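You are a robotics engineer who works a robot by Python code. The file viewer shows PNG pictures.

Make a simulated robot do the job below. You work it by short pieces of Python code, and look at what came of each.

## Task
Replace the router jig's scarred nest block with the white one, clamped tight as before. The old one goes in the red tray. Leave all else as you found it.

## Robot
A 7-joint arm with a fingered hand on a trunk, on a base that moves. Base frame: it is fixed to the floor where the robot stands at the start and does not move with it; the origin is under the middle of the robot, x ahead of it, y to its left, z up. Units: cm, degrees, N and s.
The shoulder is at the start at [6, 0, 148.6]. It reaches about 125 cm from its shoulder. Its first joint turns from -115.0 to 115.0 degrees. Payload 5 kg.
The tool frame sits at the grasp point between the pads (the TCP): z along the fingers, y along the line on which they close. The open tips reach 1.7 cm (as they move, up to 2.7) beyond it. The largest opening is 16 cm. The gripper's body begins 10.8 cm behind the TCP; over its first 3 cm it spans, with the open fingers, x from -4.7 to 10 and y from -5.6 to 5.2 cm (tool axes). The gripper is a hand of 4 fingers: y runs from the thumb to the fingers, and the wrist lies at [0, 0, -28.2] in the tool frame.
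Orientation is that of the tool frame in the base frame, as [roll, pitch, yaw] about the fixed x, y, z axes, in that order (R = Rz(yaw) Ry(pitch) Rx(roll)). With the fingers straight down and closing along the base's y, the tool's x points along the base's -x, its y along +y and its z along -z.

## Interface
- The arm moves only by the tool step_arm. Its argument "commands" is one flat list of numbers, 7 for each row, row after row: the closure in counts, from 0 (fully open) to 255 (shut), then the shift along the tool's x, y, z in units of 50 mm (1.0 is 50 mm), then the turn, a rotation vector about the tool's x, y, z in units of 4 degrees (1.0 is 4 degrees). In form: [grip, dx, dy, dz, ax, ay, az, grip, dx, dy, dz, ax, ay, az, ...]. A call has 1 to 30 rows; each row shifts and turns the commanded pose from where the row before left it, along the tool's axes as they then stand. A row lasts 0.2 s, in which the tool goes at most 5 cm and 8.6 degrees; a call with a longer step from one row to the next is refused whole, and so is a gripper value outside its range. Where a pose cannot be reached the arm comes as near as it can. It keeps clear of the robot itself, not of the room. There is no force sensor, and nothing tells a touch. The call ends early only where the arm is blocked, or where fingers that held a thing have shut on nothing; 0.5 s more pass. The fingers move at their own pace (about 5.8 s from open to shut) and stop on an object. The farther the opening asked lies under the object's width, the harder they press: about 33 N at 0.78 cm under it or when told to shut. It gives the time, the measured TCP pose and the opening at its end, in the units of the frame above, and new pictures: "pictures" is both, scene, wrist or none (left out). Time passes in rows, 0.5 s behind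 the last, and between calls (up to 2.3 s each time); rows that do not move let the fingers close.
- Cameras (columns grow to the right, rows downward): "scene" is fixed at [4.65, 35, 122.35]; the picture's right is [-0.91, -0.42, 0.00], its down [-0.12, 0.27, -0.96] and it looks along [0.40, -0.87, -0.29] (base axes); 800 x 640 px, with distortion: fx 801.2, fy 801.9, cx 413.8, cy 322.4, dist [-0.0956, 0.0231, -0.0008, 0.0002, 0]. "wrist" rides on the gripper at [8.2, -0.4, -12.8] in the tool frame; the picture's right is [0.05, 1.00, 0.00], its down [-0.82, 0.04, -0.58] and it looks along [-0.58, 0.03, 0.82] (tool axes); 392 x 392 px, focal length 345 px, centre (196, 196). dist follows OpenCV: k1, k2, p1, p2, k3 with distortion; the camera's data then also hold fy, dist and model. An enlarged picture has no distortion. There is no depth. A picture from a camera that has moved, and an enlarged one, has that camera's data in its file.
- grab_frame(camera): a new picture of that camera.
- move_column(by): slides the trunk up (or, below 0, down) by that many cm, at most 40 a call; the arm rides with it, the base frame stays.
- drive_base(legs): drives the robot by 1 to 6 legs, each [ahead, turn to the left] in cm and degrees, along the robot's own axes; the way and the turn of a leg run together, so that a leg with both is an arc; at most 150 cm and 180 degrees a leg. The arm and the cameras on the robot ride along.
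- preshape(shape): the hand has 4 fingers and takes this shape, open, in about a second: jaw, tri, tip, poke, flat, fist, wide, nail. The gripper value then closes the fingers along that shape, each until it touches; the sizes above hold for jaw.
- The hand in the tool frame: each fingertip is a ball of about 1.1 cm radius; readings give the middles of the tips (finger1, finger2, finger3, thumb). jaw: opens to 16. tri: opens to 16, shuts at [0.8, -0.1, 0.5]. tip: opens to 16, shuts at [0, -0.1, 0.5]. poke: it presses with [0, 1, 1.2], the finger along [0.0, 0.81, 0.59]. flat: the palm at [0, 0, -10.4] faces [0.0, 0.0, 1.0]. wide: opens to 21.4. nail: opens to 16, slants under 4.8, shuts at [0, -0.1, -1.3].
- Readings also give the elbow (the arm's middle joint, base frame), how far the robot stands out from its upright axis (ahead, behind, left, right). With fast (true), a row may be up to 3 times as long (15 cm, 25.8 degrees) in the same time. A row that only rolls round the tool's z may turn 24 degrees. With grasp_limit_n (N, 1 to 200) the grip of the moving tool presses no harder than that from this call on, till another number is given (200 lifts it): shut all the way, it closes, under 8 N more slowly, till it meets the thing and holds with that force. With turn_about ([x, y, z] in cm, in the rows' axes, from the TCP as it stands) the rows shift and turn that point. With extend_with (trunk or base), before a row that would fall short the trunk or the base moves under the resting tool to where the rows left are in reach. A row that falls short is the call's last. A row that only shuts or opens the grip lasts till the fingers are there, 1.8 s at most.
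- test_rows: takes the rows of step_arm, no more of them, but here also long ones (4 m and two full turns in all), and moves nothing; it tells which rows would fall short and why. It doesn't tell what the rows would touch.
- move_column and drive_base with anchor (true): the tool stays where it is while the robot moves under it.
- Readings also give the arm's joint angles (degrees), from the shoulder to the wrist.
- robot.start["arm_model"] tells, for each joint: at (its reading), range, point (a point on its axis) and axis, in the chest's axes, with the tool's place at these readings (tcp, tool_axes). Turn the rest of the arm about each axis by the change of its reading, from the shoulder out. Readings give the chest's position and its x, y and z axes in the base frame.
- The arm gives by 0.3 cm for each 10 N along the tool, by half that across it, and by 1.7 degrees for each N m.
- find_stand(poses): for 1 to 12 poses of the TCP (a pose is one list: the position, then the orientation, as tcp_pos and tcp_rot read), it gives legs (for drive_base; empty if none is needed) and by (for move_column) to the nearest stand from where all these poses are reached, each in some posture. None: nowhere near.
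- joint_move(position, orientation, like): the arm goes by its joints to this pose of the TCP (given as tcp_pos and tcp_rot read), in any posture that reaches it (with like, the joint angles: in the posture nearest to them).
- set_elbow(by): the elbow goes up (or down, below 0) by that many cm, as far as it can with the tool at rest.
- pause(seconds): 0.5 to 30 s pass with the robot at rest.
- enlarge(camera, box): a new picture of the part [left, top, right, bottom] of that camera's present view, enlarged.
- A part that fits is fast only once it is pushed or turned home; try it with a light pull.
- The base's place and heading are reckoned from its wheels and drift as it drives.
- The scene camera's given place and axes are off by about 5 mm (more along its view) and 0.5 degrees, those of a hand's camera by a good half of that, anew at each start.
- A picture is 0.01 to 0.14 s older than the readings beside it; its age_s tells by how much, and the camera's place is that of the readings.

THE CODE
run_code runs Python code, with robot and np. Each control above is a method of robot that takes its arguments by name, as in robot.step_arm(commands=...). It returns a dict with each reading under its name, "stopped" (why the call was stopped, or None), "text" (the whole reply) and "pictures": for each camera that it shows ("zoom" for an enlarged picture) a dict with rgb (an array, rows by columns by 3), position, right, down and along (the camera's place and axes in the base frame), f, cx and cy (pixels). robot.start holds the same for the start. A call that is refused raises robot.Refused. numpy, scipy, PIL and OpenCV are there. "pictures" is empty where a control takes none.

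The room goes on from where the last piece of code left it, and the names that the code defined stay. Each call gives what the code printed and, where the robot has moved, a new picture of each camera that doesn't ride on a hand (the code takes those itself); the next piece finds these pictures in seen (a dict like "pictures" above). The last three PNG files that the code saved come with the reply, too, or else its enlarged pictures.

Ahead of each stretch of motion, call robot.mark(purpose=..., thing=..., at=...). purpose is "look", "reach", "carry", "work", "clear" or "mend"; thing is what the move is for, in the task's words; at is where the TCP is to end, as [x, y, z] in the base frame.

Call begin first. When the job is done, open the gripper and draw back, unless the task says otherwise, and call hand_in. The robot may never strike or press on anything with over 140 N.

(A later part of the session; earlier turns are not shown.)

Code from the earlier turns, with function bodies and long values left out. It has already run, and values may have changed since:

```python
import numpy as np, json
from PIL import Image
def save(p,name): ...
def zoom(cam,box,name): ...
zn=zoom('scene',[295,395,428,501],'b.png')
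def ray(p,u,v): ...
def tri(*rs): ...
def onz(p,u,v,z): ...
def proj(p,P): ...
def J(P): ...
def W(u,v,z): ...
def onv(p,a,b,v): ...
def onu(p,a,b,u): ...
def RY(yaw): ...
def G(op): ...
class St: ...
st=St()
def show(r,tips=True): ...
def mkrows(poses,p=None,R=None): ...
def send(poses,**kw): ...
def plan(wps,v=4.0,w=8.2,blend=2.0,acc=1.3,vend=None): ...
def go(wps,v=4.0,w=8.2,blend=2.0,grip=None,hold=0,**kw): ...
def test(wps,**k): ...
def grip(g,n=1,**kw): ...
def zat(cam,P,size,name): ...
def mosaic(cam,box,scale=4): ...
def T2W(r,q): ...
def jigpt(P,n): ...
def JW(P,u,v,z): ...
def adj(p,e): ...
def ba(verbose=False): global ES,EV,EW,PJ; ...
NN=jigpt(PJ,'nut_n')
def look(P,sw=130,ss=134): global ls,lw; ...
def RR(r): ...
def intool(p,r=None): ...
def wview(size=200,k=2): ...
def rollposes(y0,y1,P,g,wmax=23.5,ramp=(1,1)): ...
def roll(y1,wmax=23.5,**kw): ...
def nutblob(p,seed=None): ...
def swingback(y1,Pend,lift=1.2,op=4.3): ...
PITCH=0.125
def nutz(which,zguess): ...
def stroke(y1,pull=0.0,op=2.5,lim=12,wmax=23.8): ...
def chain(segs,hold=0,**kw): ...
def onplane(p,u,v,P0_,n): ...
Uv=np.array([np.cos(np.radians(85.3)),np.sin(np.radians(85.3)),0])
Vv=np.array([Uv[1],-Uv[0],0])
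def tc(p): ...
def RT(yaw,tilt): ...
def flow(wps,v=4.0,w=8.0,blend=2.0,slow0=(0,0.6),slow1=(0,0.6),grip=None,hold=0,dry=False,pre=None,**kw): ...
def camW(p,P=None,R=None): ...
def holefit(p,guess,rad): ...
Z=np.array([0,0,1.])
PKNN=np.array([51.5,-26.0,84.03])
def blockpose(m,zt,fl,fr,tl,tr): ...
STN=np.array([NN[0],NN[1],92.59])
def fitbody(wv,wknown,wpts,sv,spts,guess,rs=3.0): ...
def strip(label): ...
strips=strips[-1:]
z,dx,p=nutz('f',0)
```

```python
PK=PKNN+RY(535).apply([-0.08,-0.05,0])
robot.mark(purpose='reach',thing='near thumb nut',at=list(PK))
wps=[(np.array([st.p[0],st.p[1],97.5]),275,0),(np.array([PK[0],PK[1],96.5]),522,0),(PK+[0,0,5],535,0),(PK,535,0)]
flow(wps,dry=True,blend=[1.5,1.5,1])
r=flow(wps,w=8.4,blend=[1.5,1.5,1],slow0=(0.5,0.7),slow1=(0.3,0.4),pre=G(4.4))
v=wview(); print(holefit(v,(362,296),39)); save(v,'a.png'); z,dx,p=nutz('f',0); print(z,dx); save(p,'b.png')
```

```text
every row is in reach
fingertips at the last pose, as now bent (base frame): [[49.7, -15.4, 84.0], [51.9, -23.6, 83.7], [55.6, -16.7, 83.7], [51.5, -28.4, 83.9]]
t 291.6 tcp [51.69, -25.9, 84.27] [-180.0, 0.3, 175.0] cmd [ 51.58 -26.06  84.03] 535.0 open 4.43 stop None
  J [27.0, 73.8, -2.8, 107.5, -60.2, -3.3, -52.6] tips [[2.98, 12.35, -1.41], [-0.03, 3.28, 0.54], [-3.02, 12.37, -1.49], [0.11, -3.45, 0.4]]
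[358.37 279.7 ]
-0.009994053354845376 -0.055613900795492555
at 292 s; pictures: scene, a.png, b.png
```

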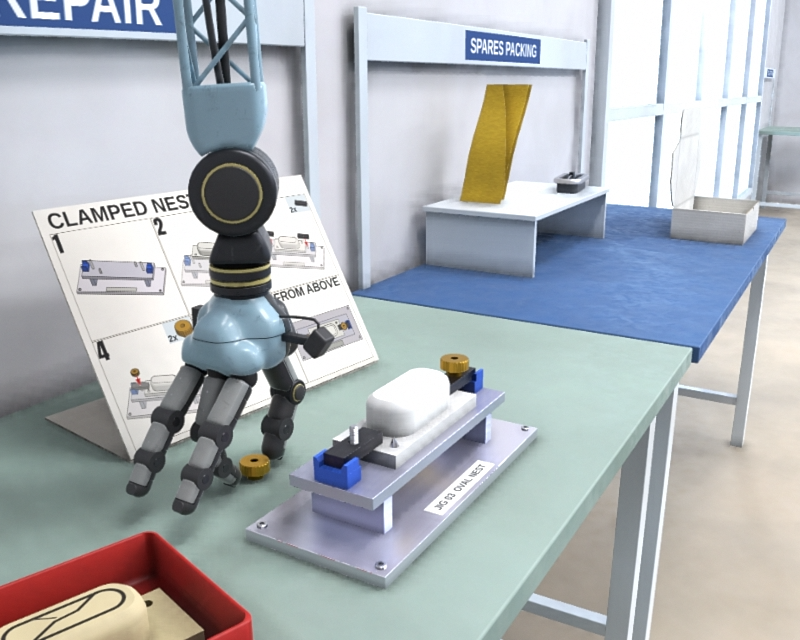

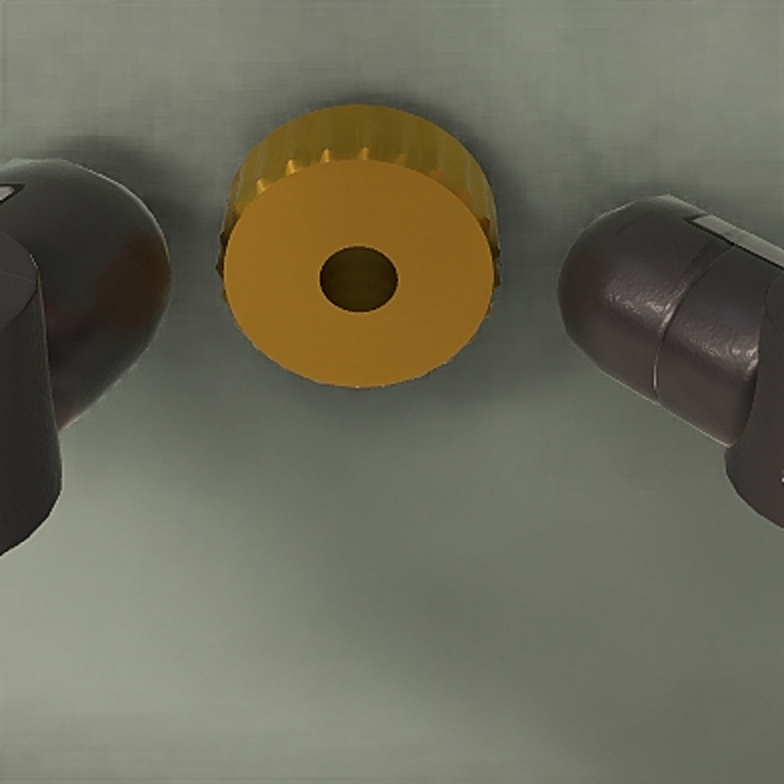

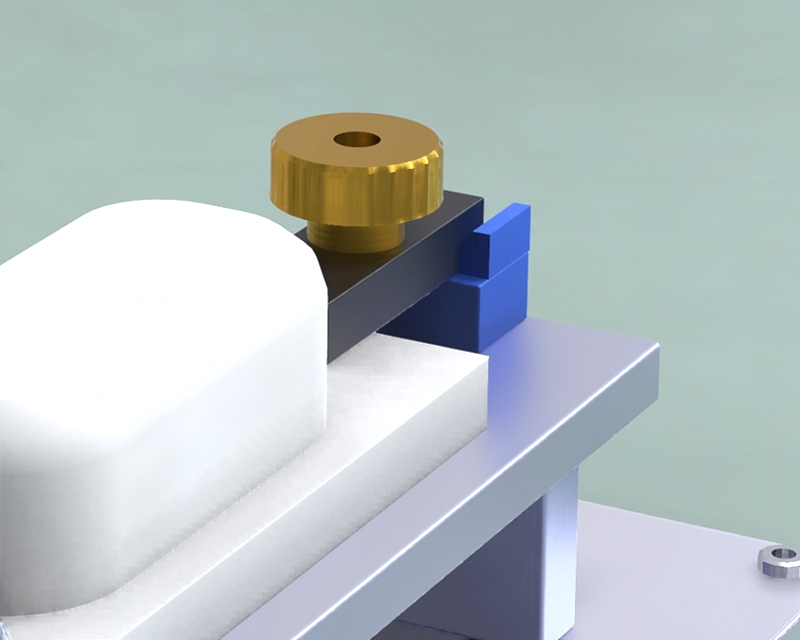

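```python
P1=st.p+st.R.apply([0.12,-0.03,0.13])
PH=np.array([36.93,-21.92,94.8])
wps=[(P1+[0,0,4],535,0),(np.array([P1[0],P1[1],96.3]),545,0),(PH+[0,0,1.8],664,0),(PH,664,0)]
flow(wps,dry=True,blend=[1,2.5,0.9])
r=send([(P1,st.R,st.g),(P1,st.R,G(2.6)),(P1,st.R,G(2.6))],grasp_limit_n=12); show(r)
v=wview(); h=holefit(v,(362,296),39); print(h); save(v,'c.png')
assert 2.55<r['opening']<3.3 and np.linalg.norm(h-[362,296])<14
robot.mark(purpose='carry',thing='near thumb nut onto its stud',at=[NN[0],NN[1],93.4])
r=flow(wps,v=3,blend=[1,2.5,0.9],slow0=(0.4,0.4),slow1=(0.3,0.4))
v=wview(300); save(v,'a.png'); sH=adj(zoom('scene',[295,380,428,486],'b.png'),ES)
```

```text
every row is in reach
fingertips at the last pose, as now bent (base frame): [[28.5, -31.1, 96.5], [34.3, -23.6, 94.4], [25.1, -26.2, 96.5], [39.9, -19.8, 94.6]]
t 293.4 tcp [51.61, -25.99, 84.09] [-180.0, 0.4, 175.0] cmd [ 51.45 -26.08  83.9 ] 535.0 open 2.82 stop None
  J [26.8, 74.0, -3.1, 107.5, -60.1, -3.6, -52.6] tips [[2.95, 10.58, 0.04], [0.04, 2.31, 0.56], [-3.03, 10.69, -0.15], [0.03, -2.58, 0.25]]
[357.02 291.67]
t 298.6 tcp [37.09, -21.74, 94.99] [179.9, -0.3, -56.3] cmd [ 36.93 -21.92  94.8 ] 664.0 open 2.83 stop None
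  J [-11.3, 79.6, -42.4, 133.9, -60.3, -49.5, -162.9] tips [[3.03, 10.71, -0.06], [0.04, 2.31, 0.56], [-3.02, 9.44, 0.57], [0.03, -2.58, 0.25]]
at 299 s; pictures: scene, c.png, a.png, b.png
```

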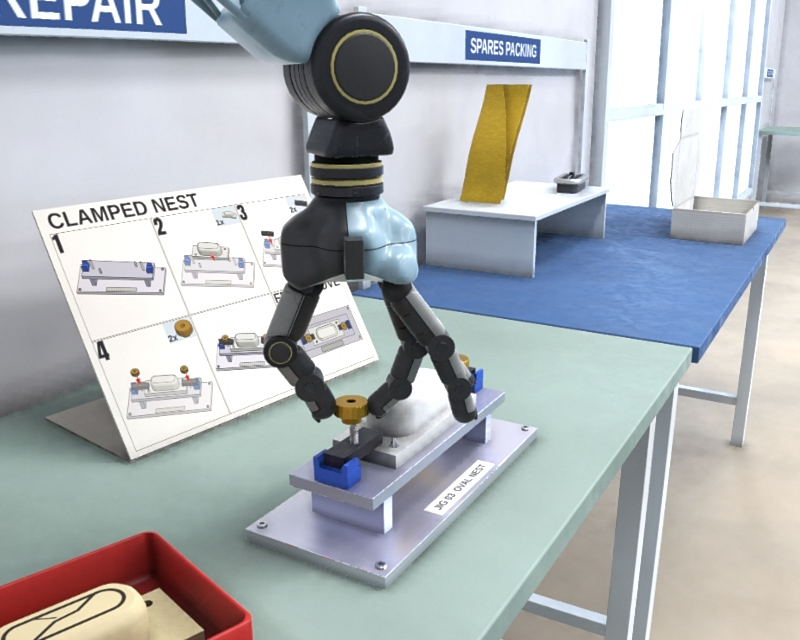

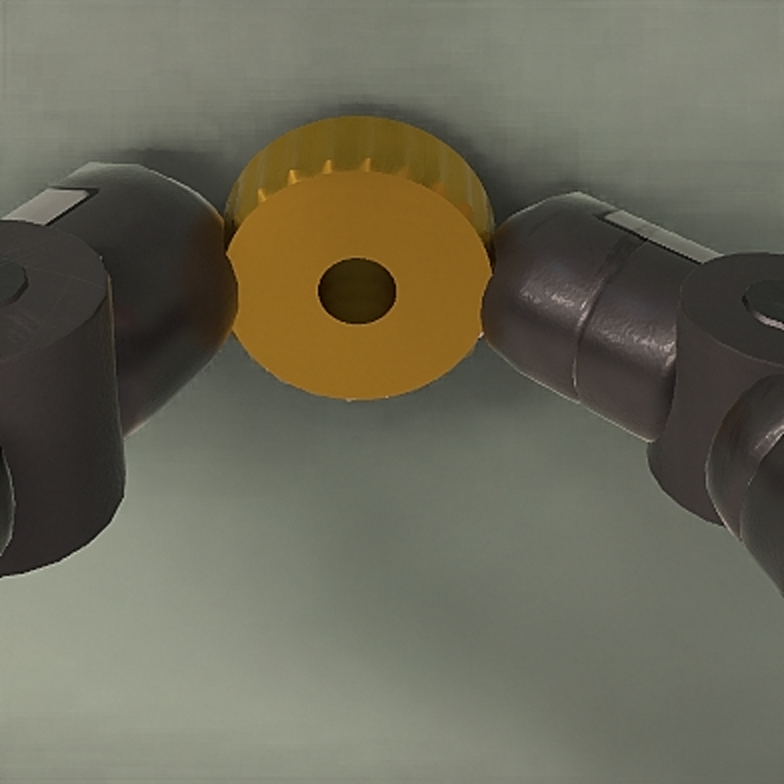

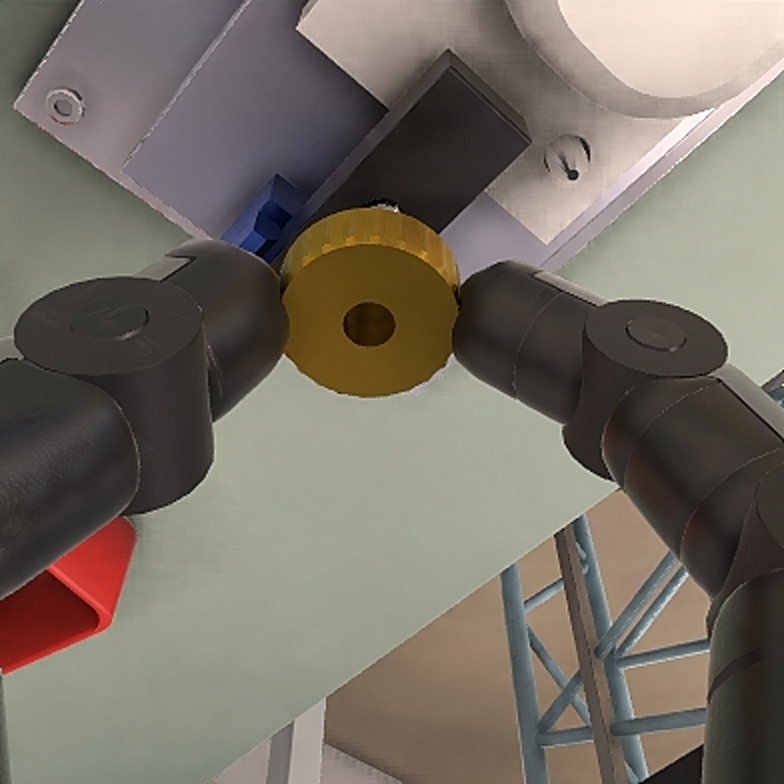

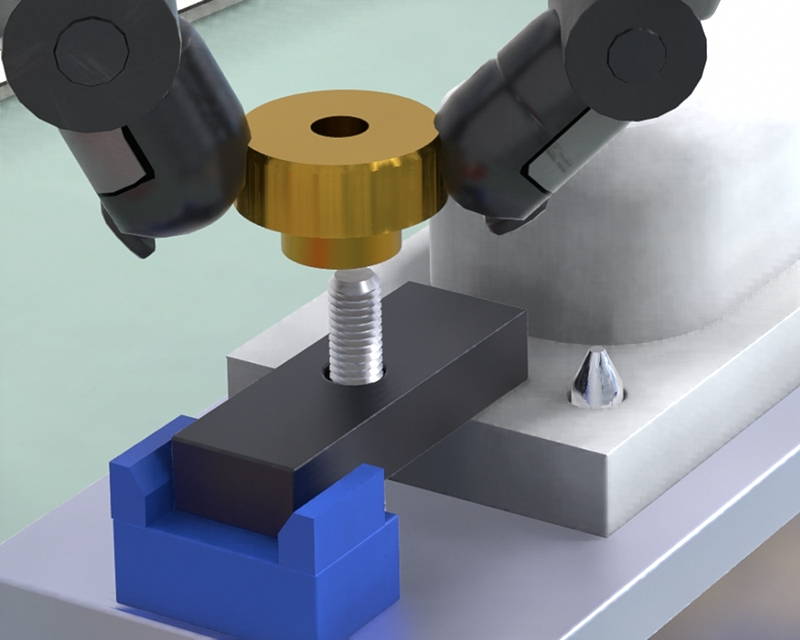

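```python
hw=holefit(v,(369,324),26); hs=holefit(sH,(340,126),29); print(hw,hs)
x=fitbody(v,[(jigpt(PJ,'screw_nb'),(63,108)),(jigpt(PJ,'base_nb'),(14,106)),(jigpt(PJ,'plate_nb'),(123,171)),(jigpt(PJ,'flange_nb'),(297,29)),(jigpt(PJ,'flange_nf'),(546,245)),(jigpt(PJ,'pin_n'),(572.5,175))],
 [((0,0,1.93),hw)],sH,[((0,0,1.93),hs),((0,0,0),(341.5,247))],STN,rs=1.0)
print(holefit(zn,(354,165),29)-proj(adj(zn,ES),NN))
```

```text
[367.71 325.29] [339.82 126.77]
offset U,V,Z 0.122 0.15 0.498 rot about U,-V,Z [-0.02 -0.16 -0.  ] tcp corr [ 0.    0.08 -0.09] 
res [ 1.2 -0.6 -0.1  0.4 -1.3 -0.8  0.3  1.5 -0.4  0.4 -0.4 -1.   0.6  0.1
 -0.6  0.2  0.1 -0.2 -0.  -0.2 -0.   0.   0.8 -0.9  0.1  0.1  0.1]
[-1.09  0.83]
at 299 s; pictures: none, as the robot has not moved
```

```python
P1=st.p-0.135*Vv-0.12*Uv
r=send([(P1-Z*0.15,st.R,st.g),(P1-Z*0.3,st.R,st.g)]); show(r)
z,dx,p=nutz('n',1.8); print(z,dx)
if z is not None and abs(dx)<5:
    r=flow([(P1+[0,0,-1.70],664,0)],v=0.25,slow0=(0.4,0.2),slow1=(0.3,0.2))
    z,dx,p=nutz('n',0.5)
v=wview(); save(v,'a.png'); print(z,dx,holefit(v,(362,296),39)); save(p,'b.png')
```

```text
t 299.3 tcp [36.91, -21.83, 94.73] [179.9, -0.3, -56.3] cmd [ 36.79 -22.03  94.5 ] 664.0 open 2.83 stop None
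  J [-11.0, 79.9, -42.3, 133.8, -60.1, -49.7, -163.2] tips [[3.03, 10.71, -0.06], [0.04, 2.31, 0.56], [-3.02, 9.44, 0.57], [0.03, -2.58, 0.25]]
1.9425746164232804 1.5281681845839898
t 301.1 tcp [36.94, -21.74, 93.25] [-180.0, -0.3, -56.3] cmd [ 36.79 -22.03  93.1 ] 664.0 open 2.92 stop None
  J [-13.5, 84.0, -43.5, 132.6, -58.7, -53.0, -161.0] tips [[3.03, 10.71, -0.06], [0.04, 2.14, 0.59], [-3.02, 9.44, 0.57], [0.04, -2.72, 0.24]]
0.5034424064330169 0.050677261044711486 [351.21 298.86]
at 301 s; pictures: scene, a.png, b.png
```

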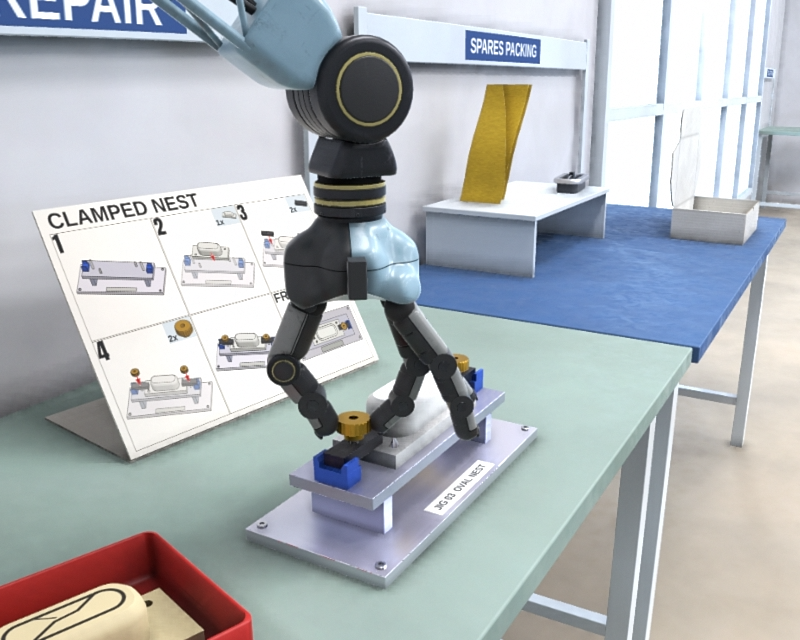

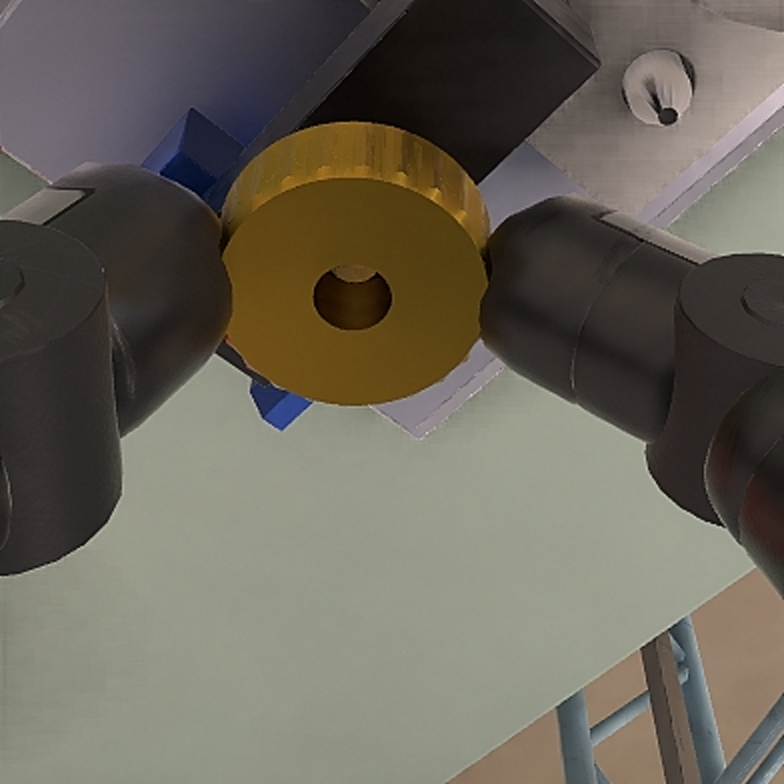

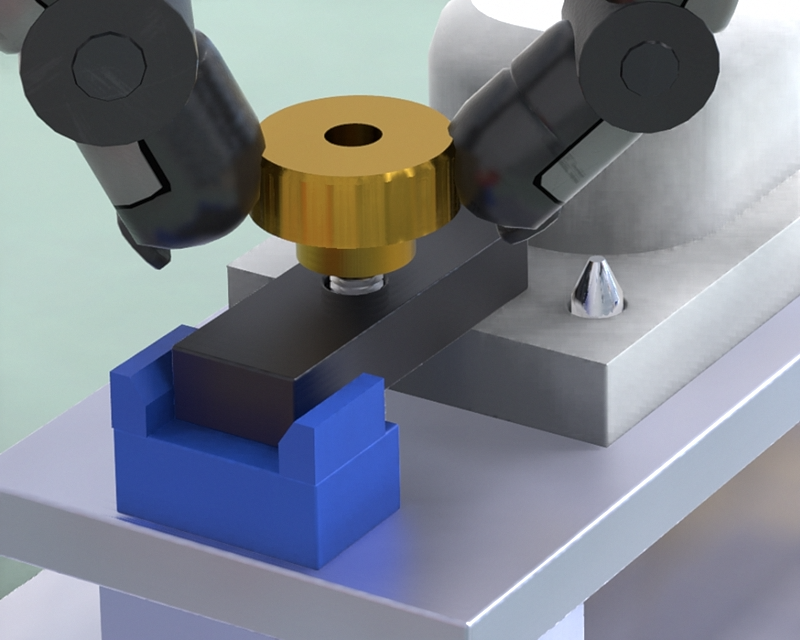

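```python
def stroke(y1,pull=0.0,op=2.5,lim=12,wmax=23.8,shift=(0,0,0)):
    s=np.sign(y1-st.yaw); y0=st.yaw; P=st.p.copy(); g=G(op); dz=(y1-y0)/360*PITCH
    ps=[] if abs(st.g-g)<1e-6 else [(P,st.R,g)]
    P=P+shift
    ps+=[(P+Z*dz*.25,RY(y0+3*s),g),(P+Z*dz*.5,RY(y0+11.4*s),g)]
    ps+=rollposes(y0+11.4*s,y1-11.4*s,P+Z*dz*.5,g,wmax,(0,0))
    ps+=[(P+Z*(dz+pull*.4),RY(y1-3*s),g),(P+Z*(dz+pull),RY(y1),g)]
    st.yaw=y1; return send(ps,grasp_limit_n=lim)
robot.mark(purpose='work',thing='near thumb nut: screw down',at=[NN[0],NN[1],93.0])
rise=z; PN2=np.array([36.89,-21.96,92.84])
for i in range(5):
    r=stroke(406,0,op=2.6,lim=12,wmax=18 if i==0 else 23.8,shift=(0.08,0.05,0) if i==0 else (0,0,0)); h1=holefit(wview(),(362,296),39); j=r['joint angles']
    r=swingback(664,PN2+Z*(rise-0.09),lift=1.45-rise); v=wview(); z,dx,p=nutz('n',rise-0.09); h0=holefit(v,(362,296),39); print(i,r['t'],j,r['joint angles'],r['tcp_pos'],r['elbow'],z,dx,h1,h0)
    if z is None or abs(z-rise+0.0896)>0.02 or h0 is None or np.linalg.norm(h0-[363,296])>20: break
    rise=z
save(p,'b.png'); save(v,'a.png')
```

```text
0 309.1 [39.0, 64.2, 3.7, 132.5, 11.7, -17.2, -4.6] [-12.6, 82.7, -42.9, 132.6, -59.8, -51.6, -161.4] [37.0, -21.81, 93.36] [55.63, 8.15, 152.02] 0.4136873030535848 0.09134074721868046 [364.2  298.02] [359.46 286.85]
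1 317.6 [40.1, 63.9, 4.7, 132.5, 15.0, -16.8, -8.0] [-12.4, 82.8, -42.7, 132.6, -59.0, -51.6, -162.3] [37.03, -21.81, 93.4] [55.4, 7.74, 152.08] 0.3256114211347579 -0.007577844198237926 [369.44 296.22] [358.35 290.43]
2 326.3 [40.2, 64.1, 4.9, 132.6, 15.4, -17.4, -8.6] [-11.9, 82.1, -42.2, 132.5, -59.6, -50.6, -162.1] [37.01, -21.73, 93.32] [55.07, 7.34, 152.09] 0.2358325846547608 0.04934087235739071 [365.96 292.71] [368.81 286.03]
3 335.2 [40.8, 64.2, 5.4, 132.4, 17.2, -17.3, -10.9] [-12.4, 82.9, -42.5, 132.4, -59.0, -51.2, -162.1] [36.93, -21.87, 93.2] [55.26, 7.85, 151.91] 0.14786698554204303 0.04815612220403409 [361.98 293.61] [358.25 291.73]
4 343.7 [40.6, 64.3, 5.1, 132.4, 15.0, -17.3, -8.7] [-11.8, 82.3, -42.1, 132.3, -59.5, -50.7, -162.1] [37.06, -21.77, 93.02] [55.37, 7.42, 152.24] 0.05781632397726411 0.09256326584403496 [362.87 294.07] [363.17 287.54]
at 344 s; pictures: scene, b.png, a.png
```

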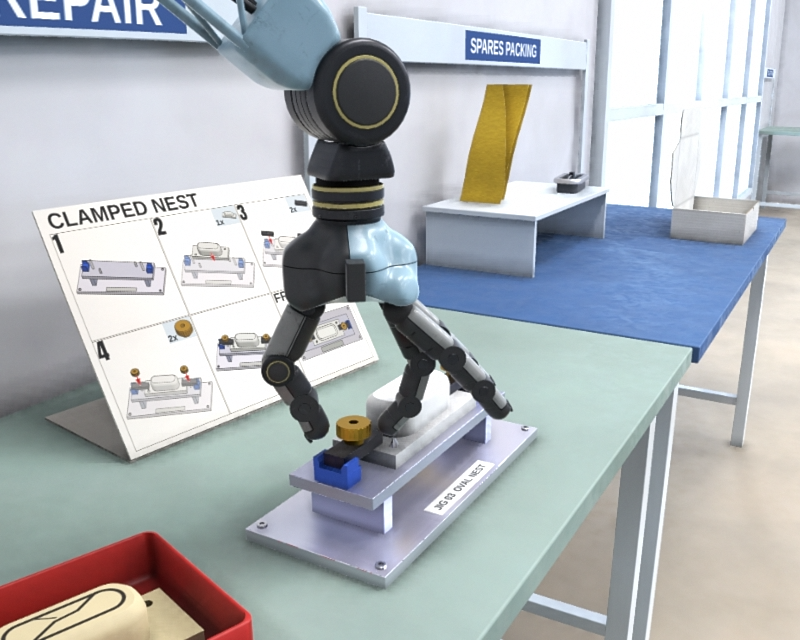

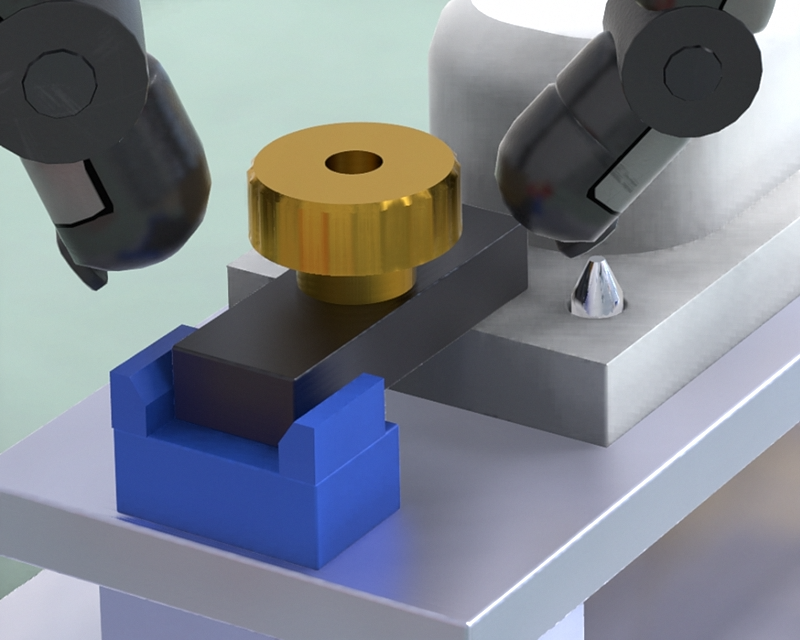

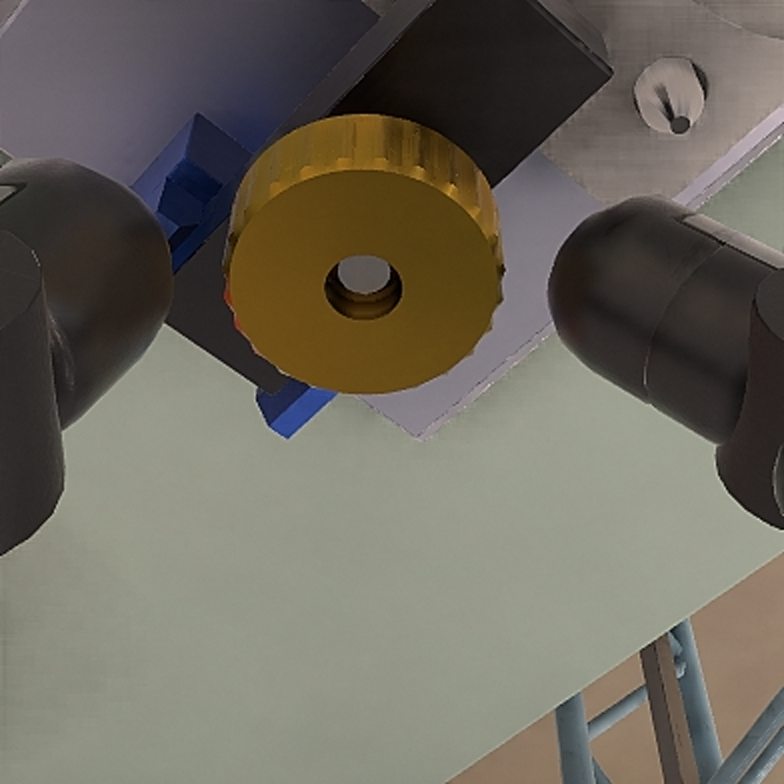

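```python
strips=[]
r=stroke(664-190,0,op=2.0,lim=33,wmax=18); strip(str(st.yaw))
r=roll(st.yaw-30,5); strip(str(st.yaw))
Image.fromarray(np.vstack(strips)).save('a.png'); z,dx,p=nutz('n',0); print(z,dx); save(p,'b.png'); save(wview(),'c.png')
```

```text
474 [362.73 292.35] [180.0, 0.2, 114.0] 2.67 [-0.01, 2.21, 0.64] [-0.03, -2.46, 0.28]
t 349.5 tcp [37.09, -21.69, 92.96] [179.7, -0.2, 84.3] cmd [ 36.89 -21.96  92.83] 444 open 2.65 stop None
  J [35.6, 64.3, 0.2, 132.2, -0.7, -16.7, -28.9] tips [[3.03, 9.38, 0.51], [-0.01, 2.21, 0.64], [-3.04, 9.52, 0.49], [-0.03, -2.46, 0.28]]
444 [361.3  299.13] [179.7, -0.2, 84.3] 2.65 [-0.01, 2.21, 0.64] [-0.03, -2.46, 0.28]
-0.012032298658323282 -0.002126375319903673
at 350 s; pictures: scene, a.png, b.png, c.png
```

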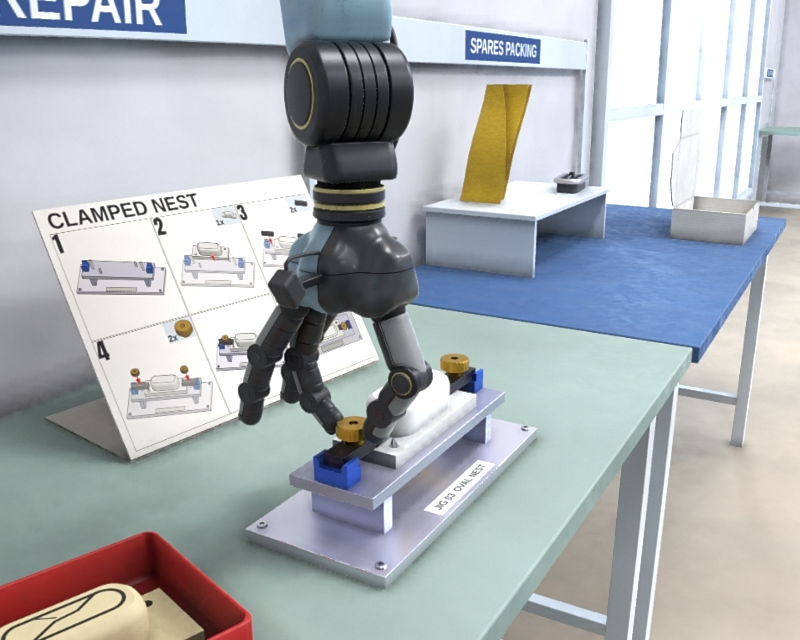

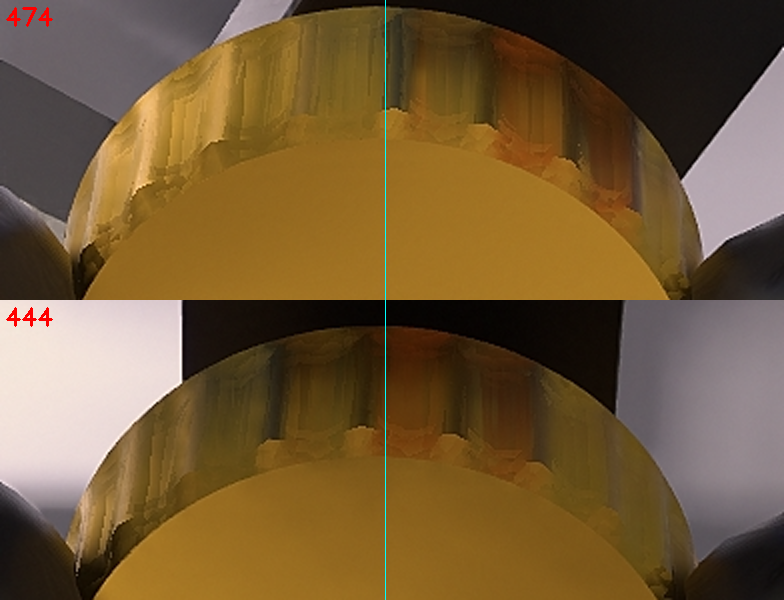

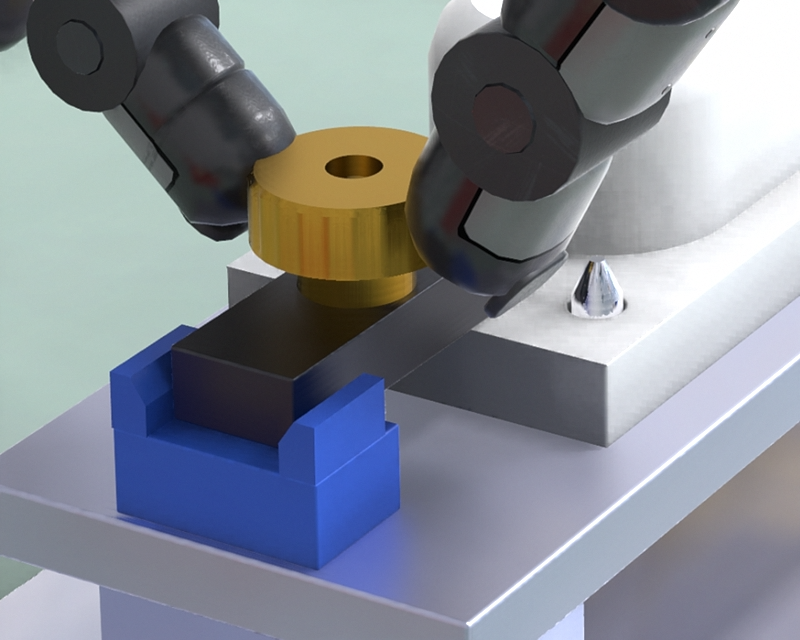

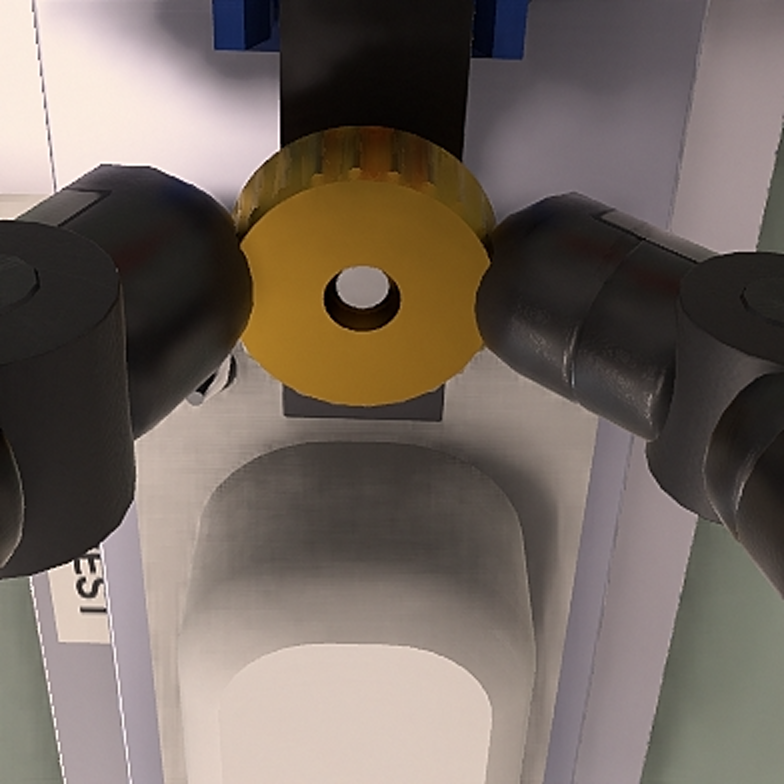

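```python
robot.mark(purpose='clear',thing='near thumb nut',at=[st.p[0],st.p[1],113])
r=flow([(np.array([st.p[0],st.p[1],113.0]),st.yaw,0)],v=2.0,slow0=(0.5,0.7),slow1=(0,0.8),pre=G(4.6),grip=0,hold=7)
a=zoom('scene',[280,330,540,540],'a.png'); b=zoom('scene',[0,440,260,640],'b.png')
print(nutz('n',0)[:2],nutz('f',0)[:2])
m=mosaic('wrist',[0,0,392,392],2); save(m,'c.png')
```

```text
t 354.7 tcp [37.15, -21.69, 113.19] [179.8, -0.3, 84.0] cmd [ 36.89 -21.96 113.  ] 444.0 open 15.97 stop None
  J [35.9, 35.0, 0.7, 143.3, -1.7, 1.7, -27.7] tips [[2.96, 12.5, -1.47], [-0.02, 9.11, 0.6], [-2.95, 12.27, -1.19], [0.07, -9.38, 0.41]]
(np.float64(-0.007035146607556454), np.float64(0.16377379428183758)) (np.float64(-0.010074828036148543), np.float64(-0.06794950011982337))
at 355 s; pictures: scene, a.png, b.png, c.png
```

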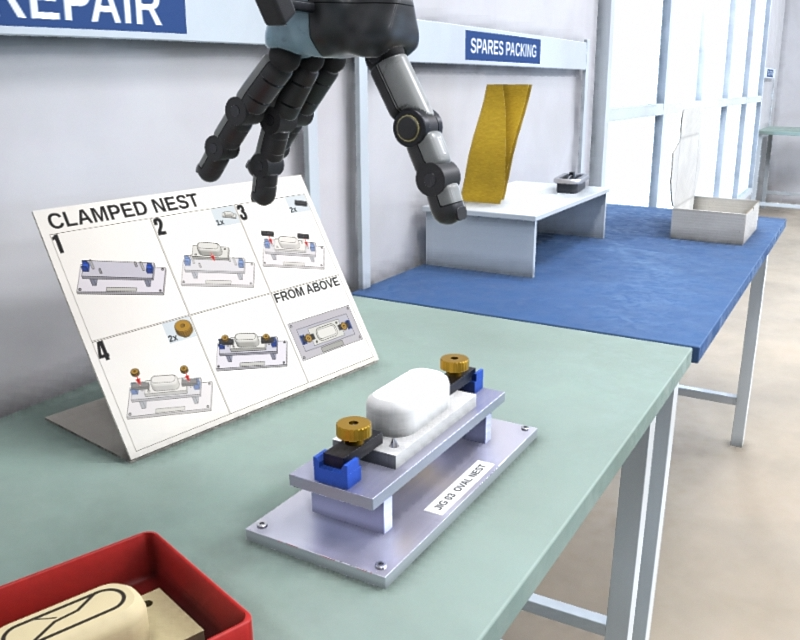

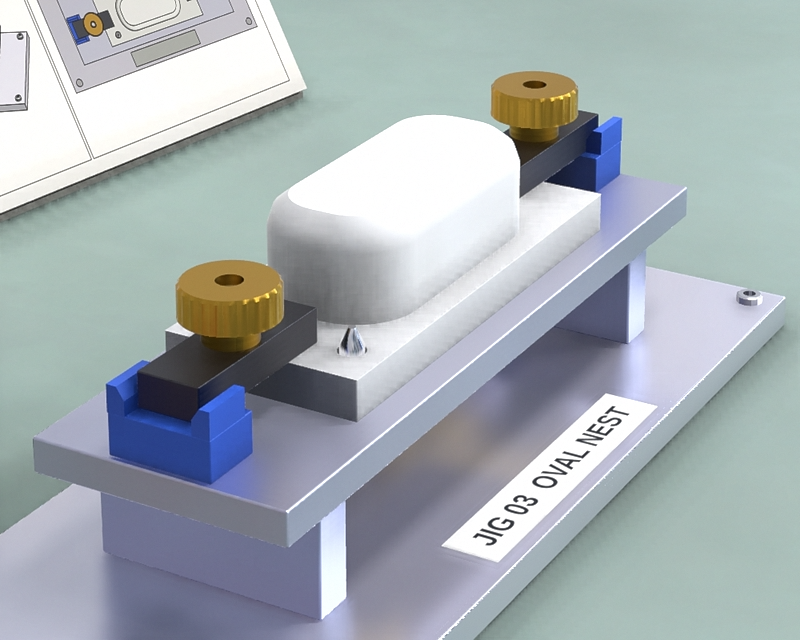

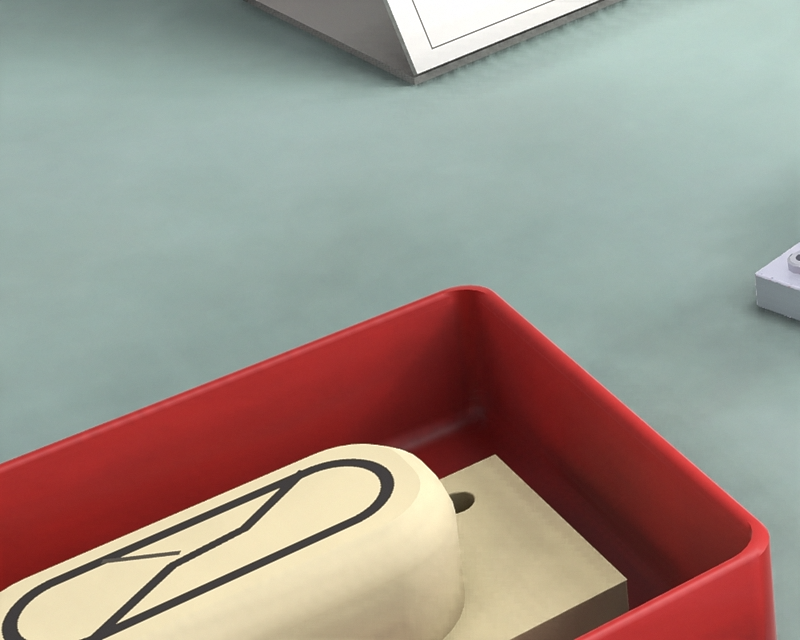

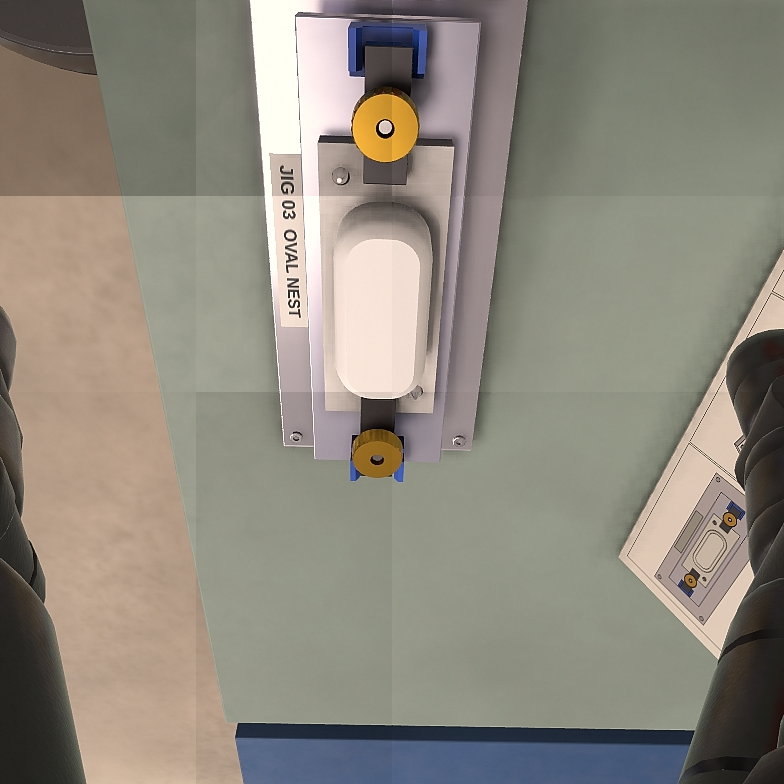

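Request:
hand_in()

```text
Handed in.
```

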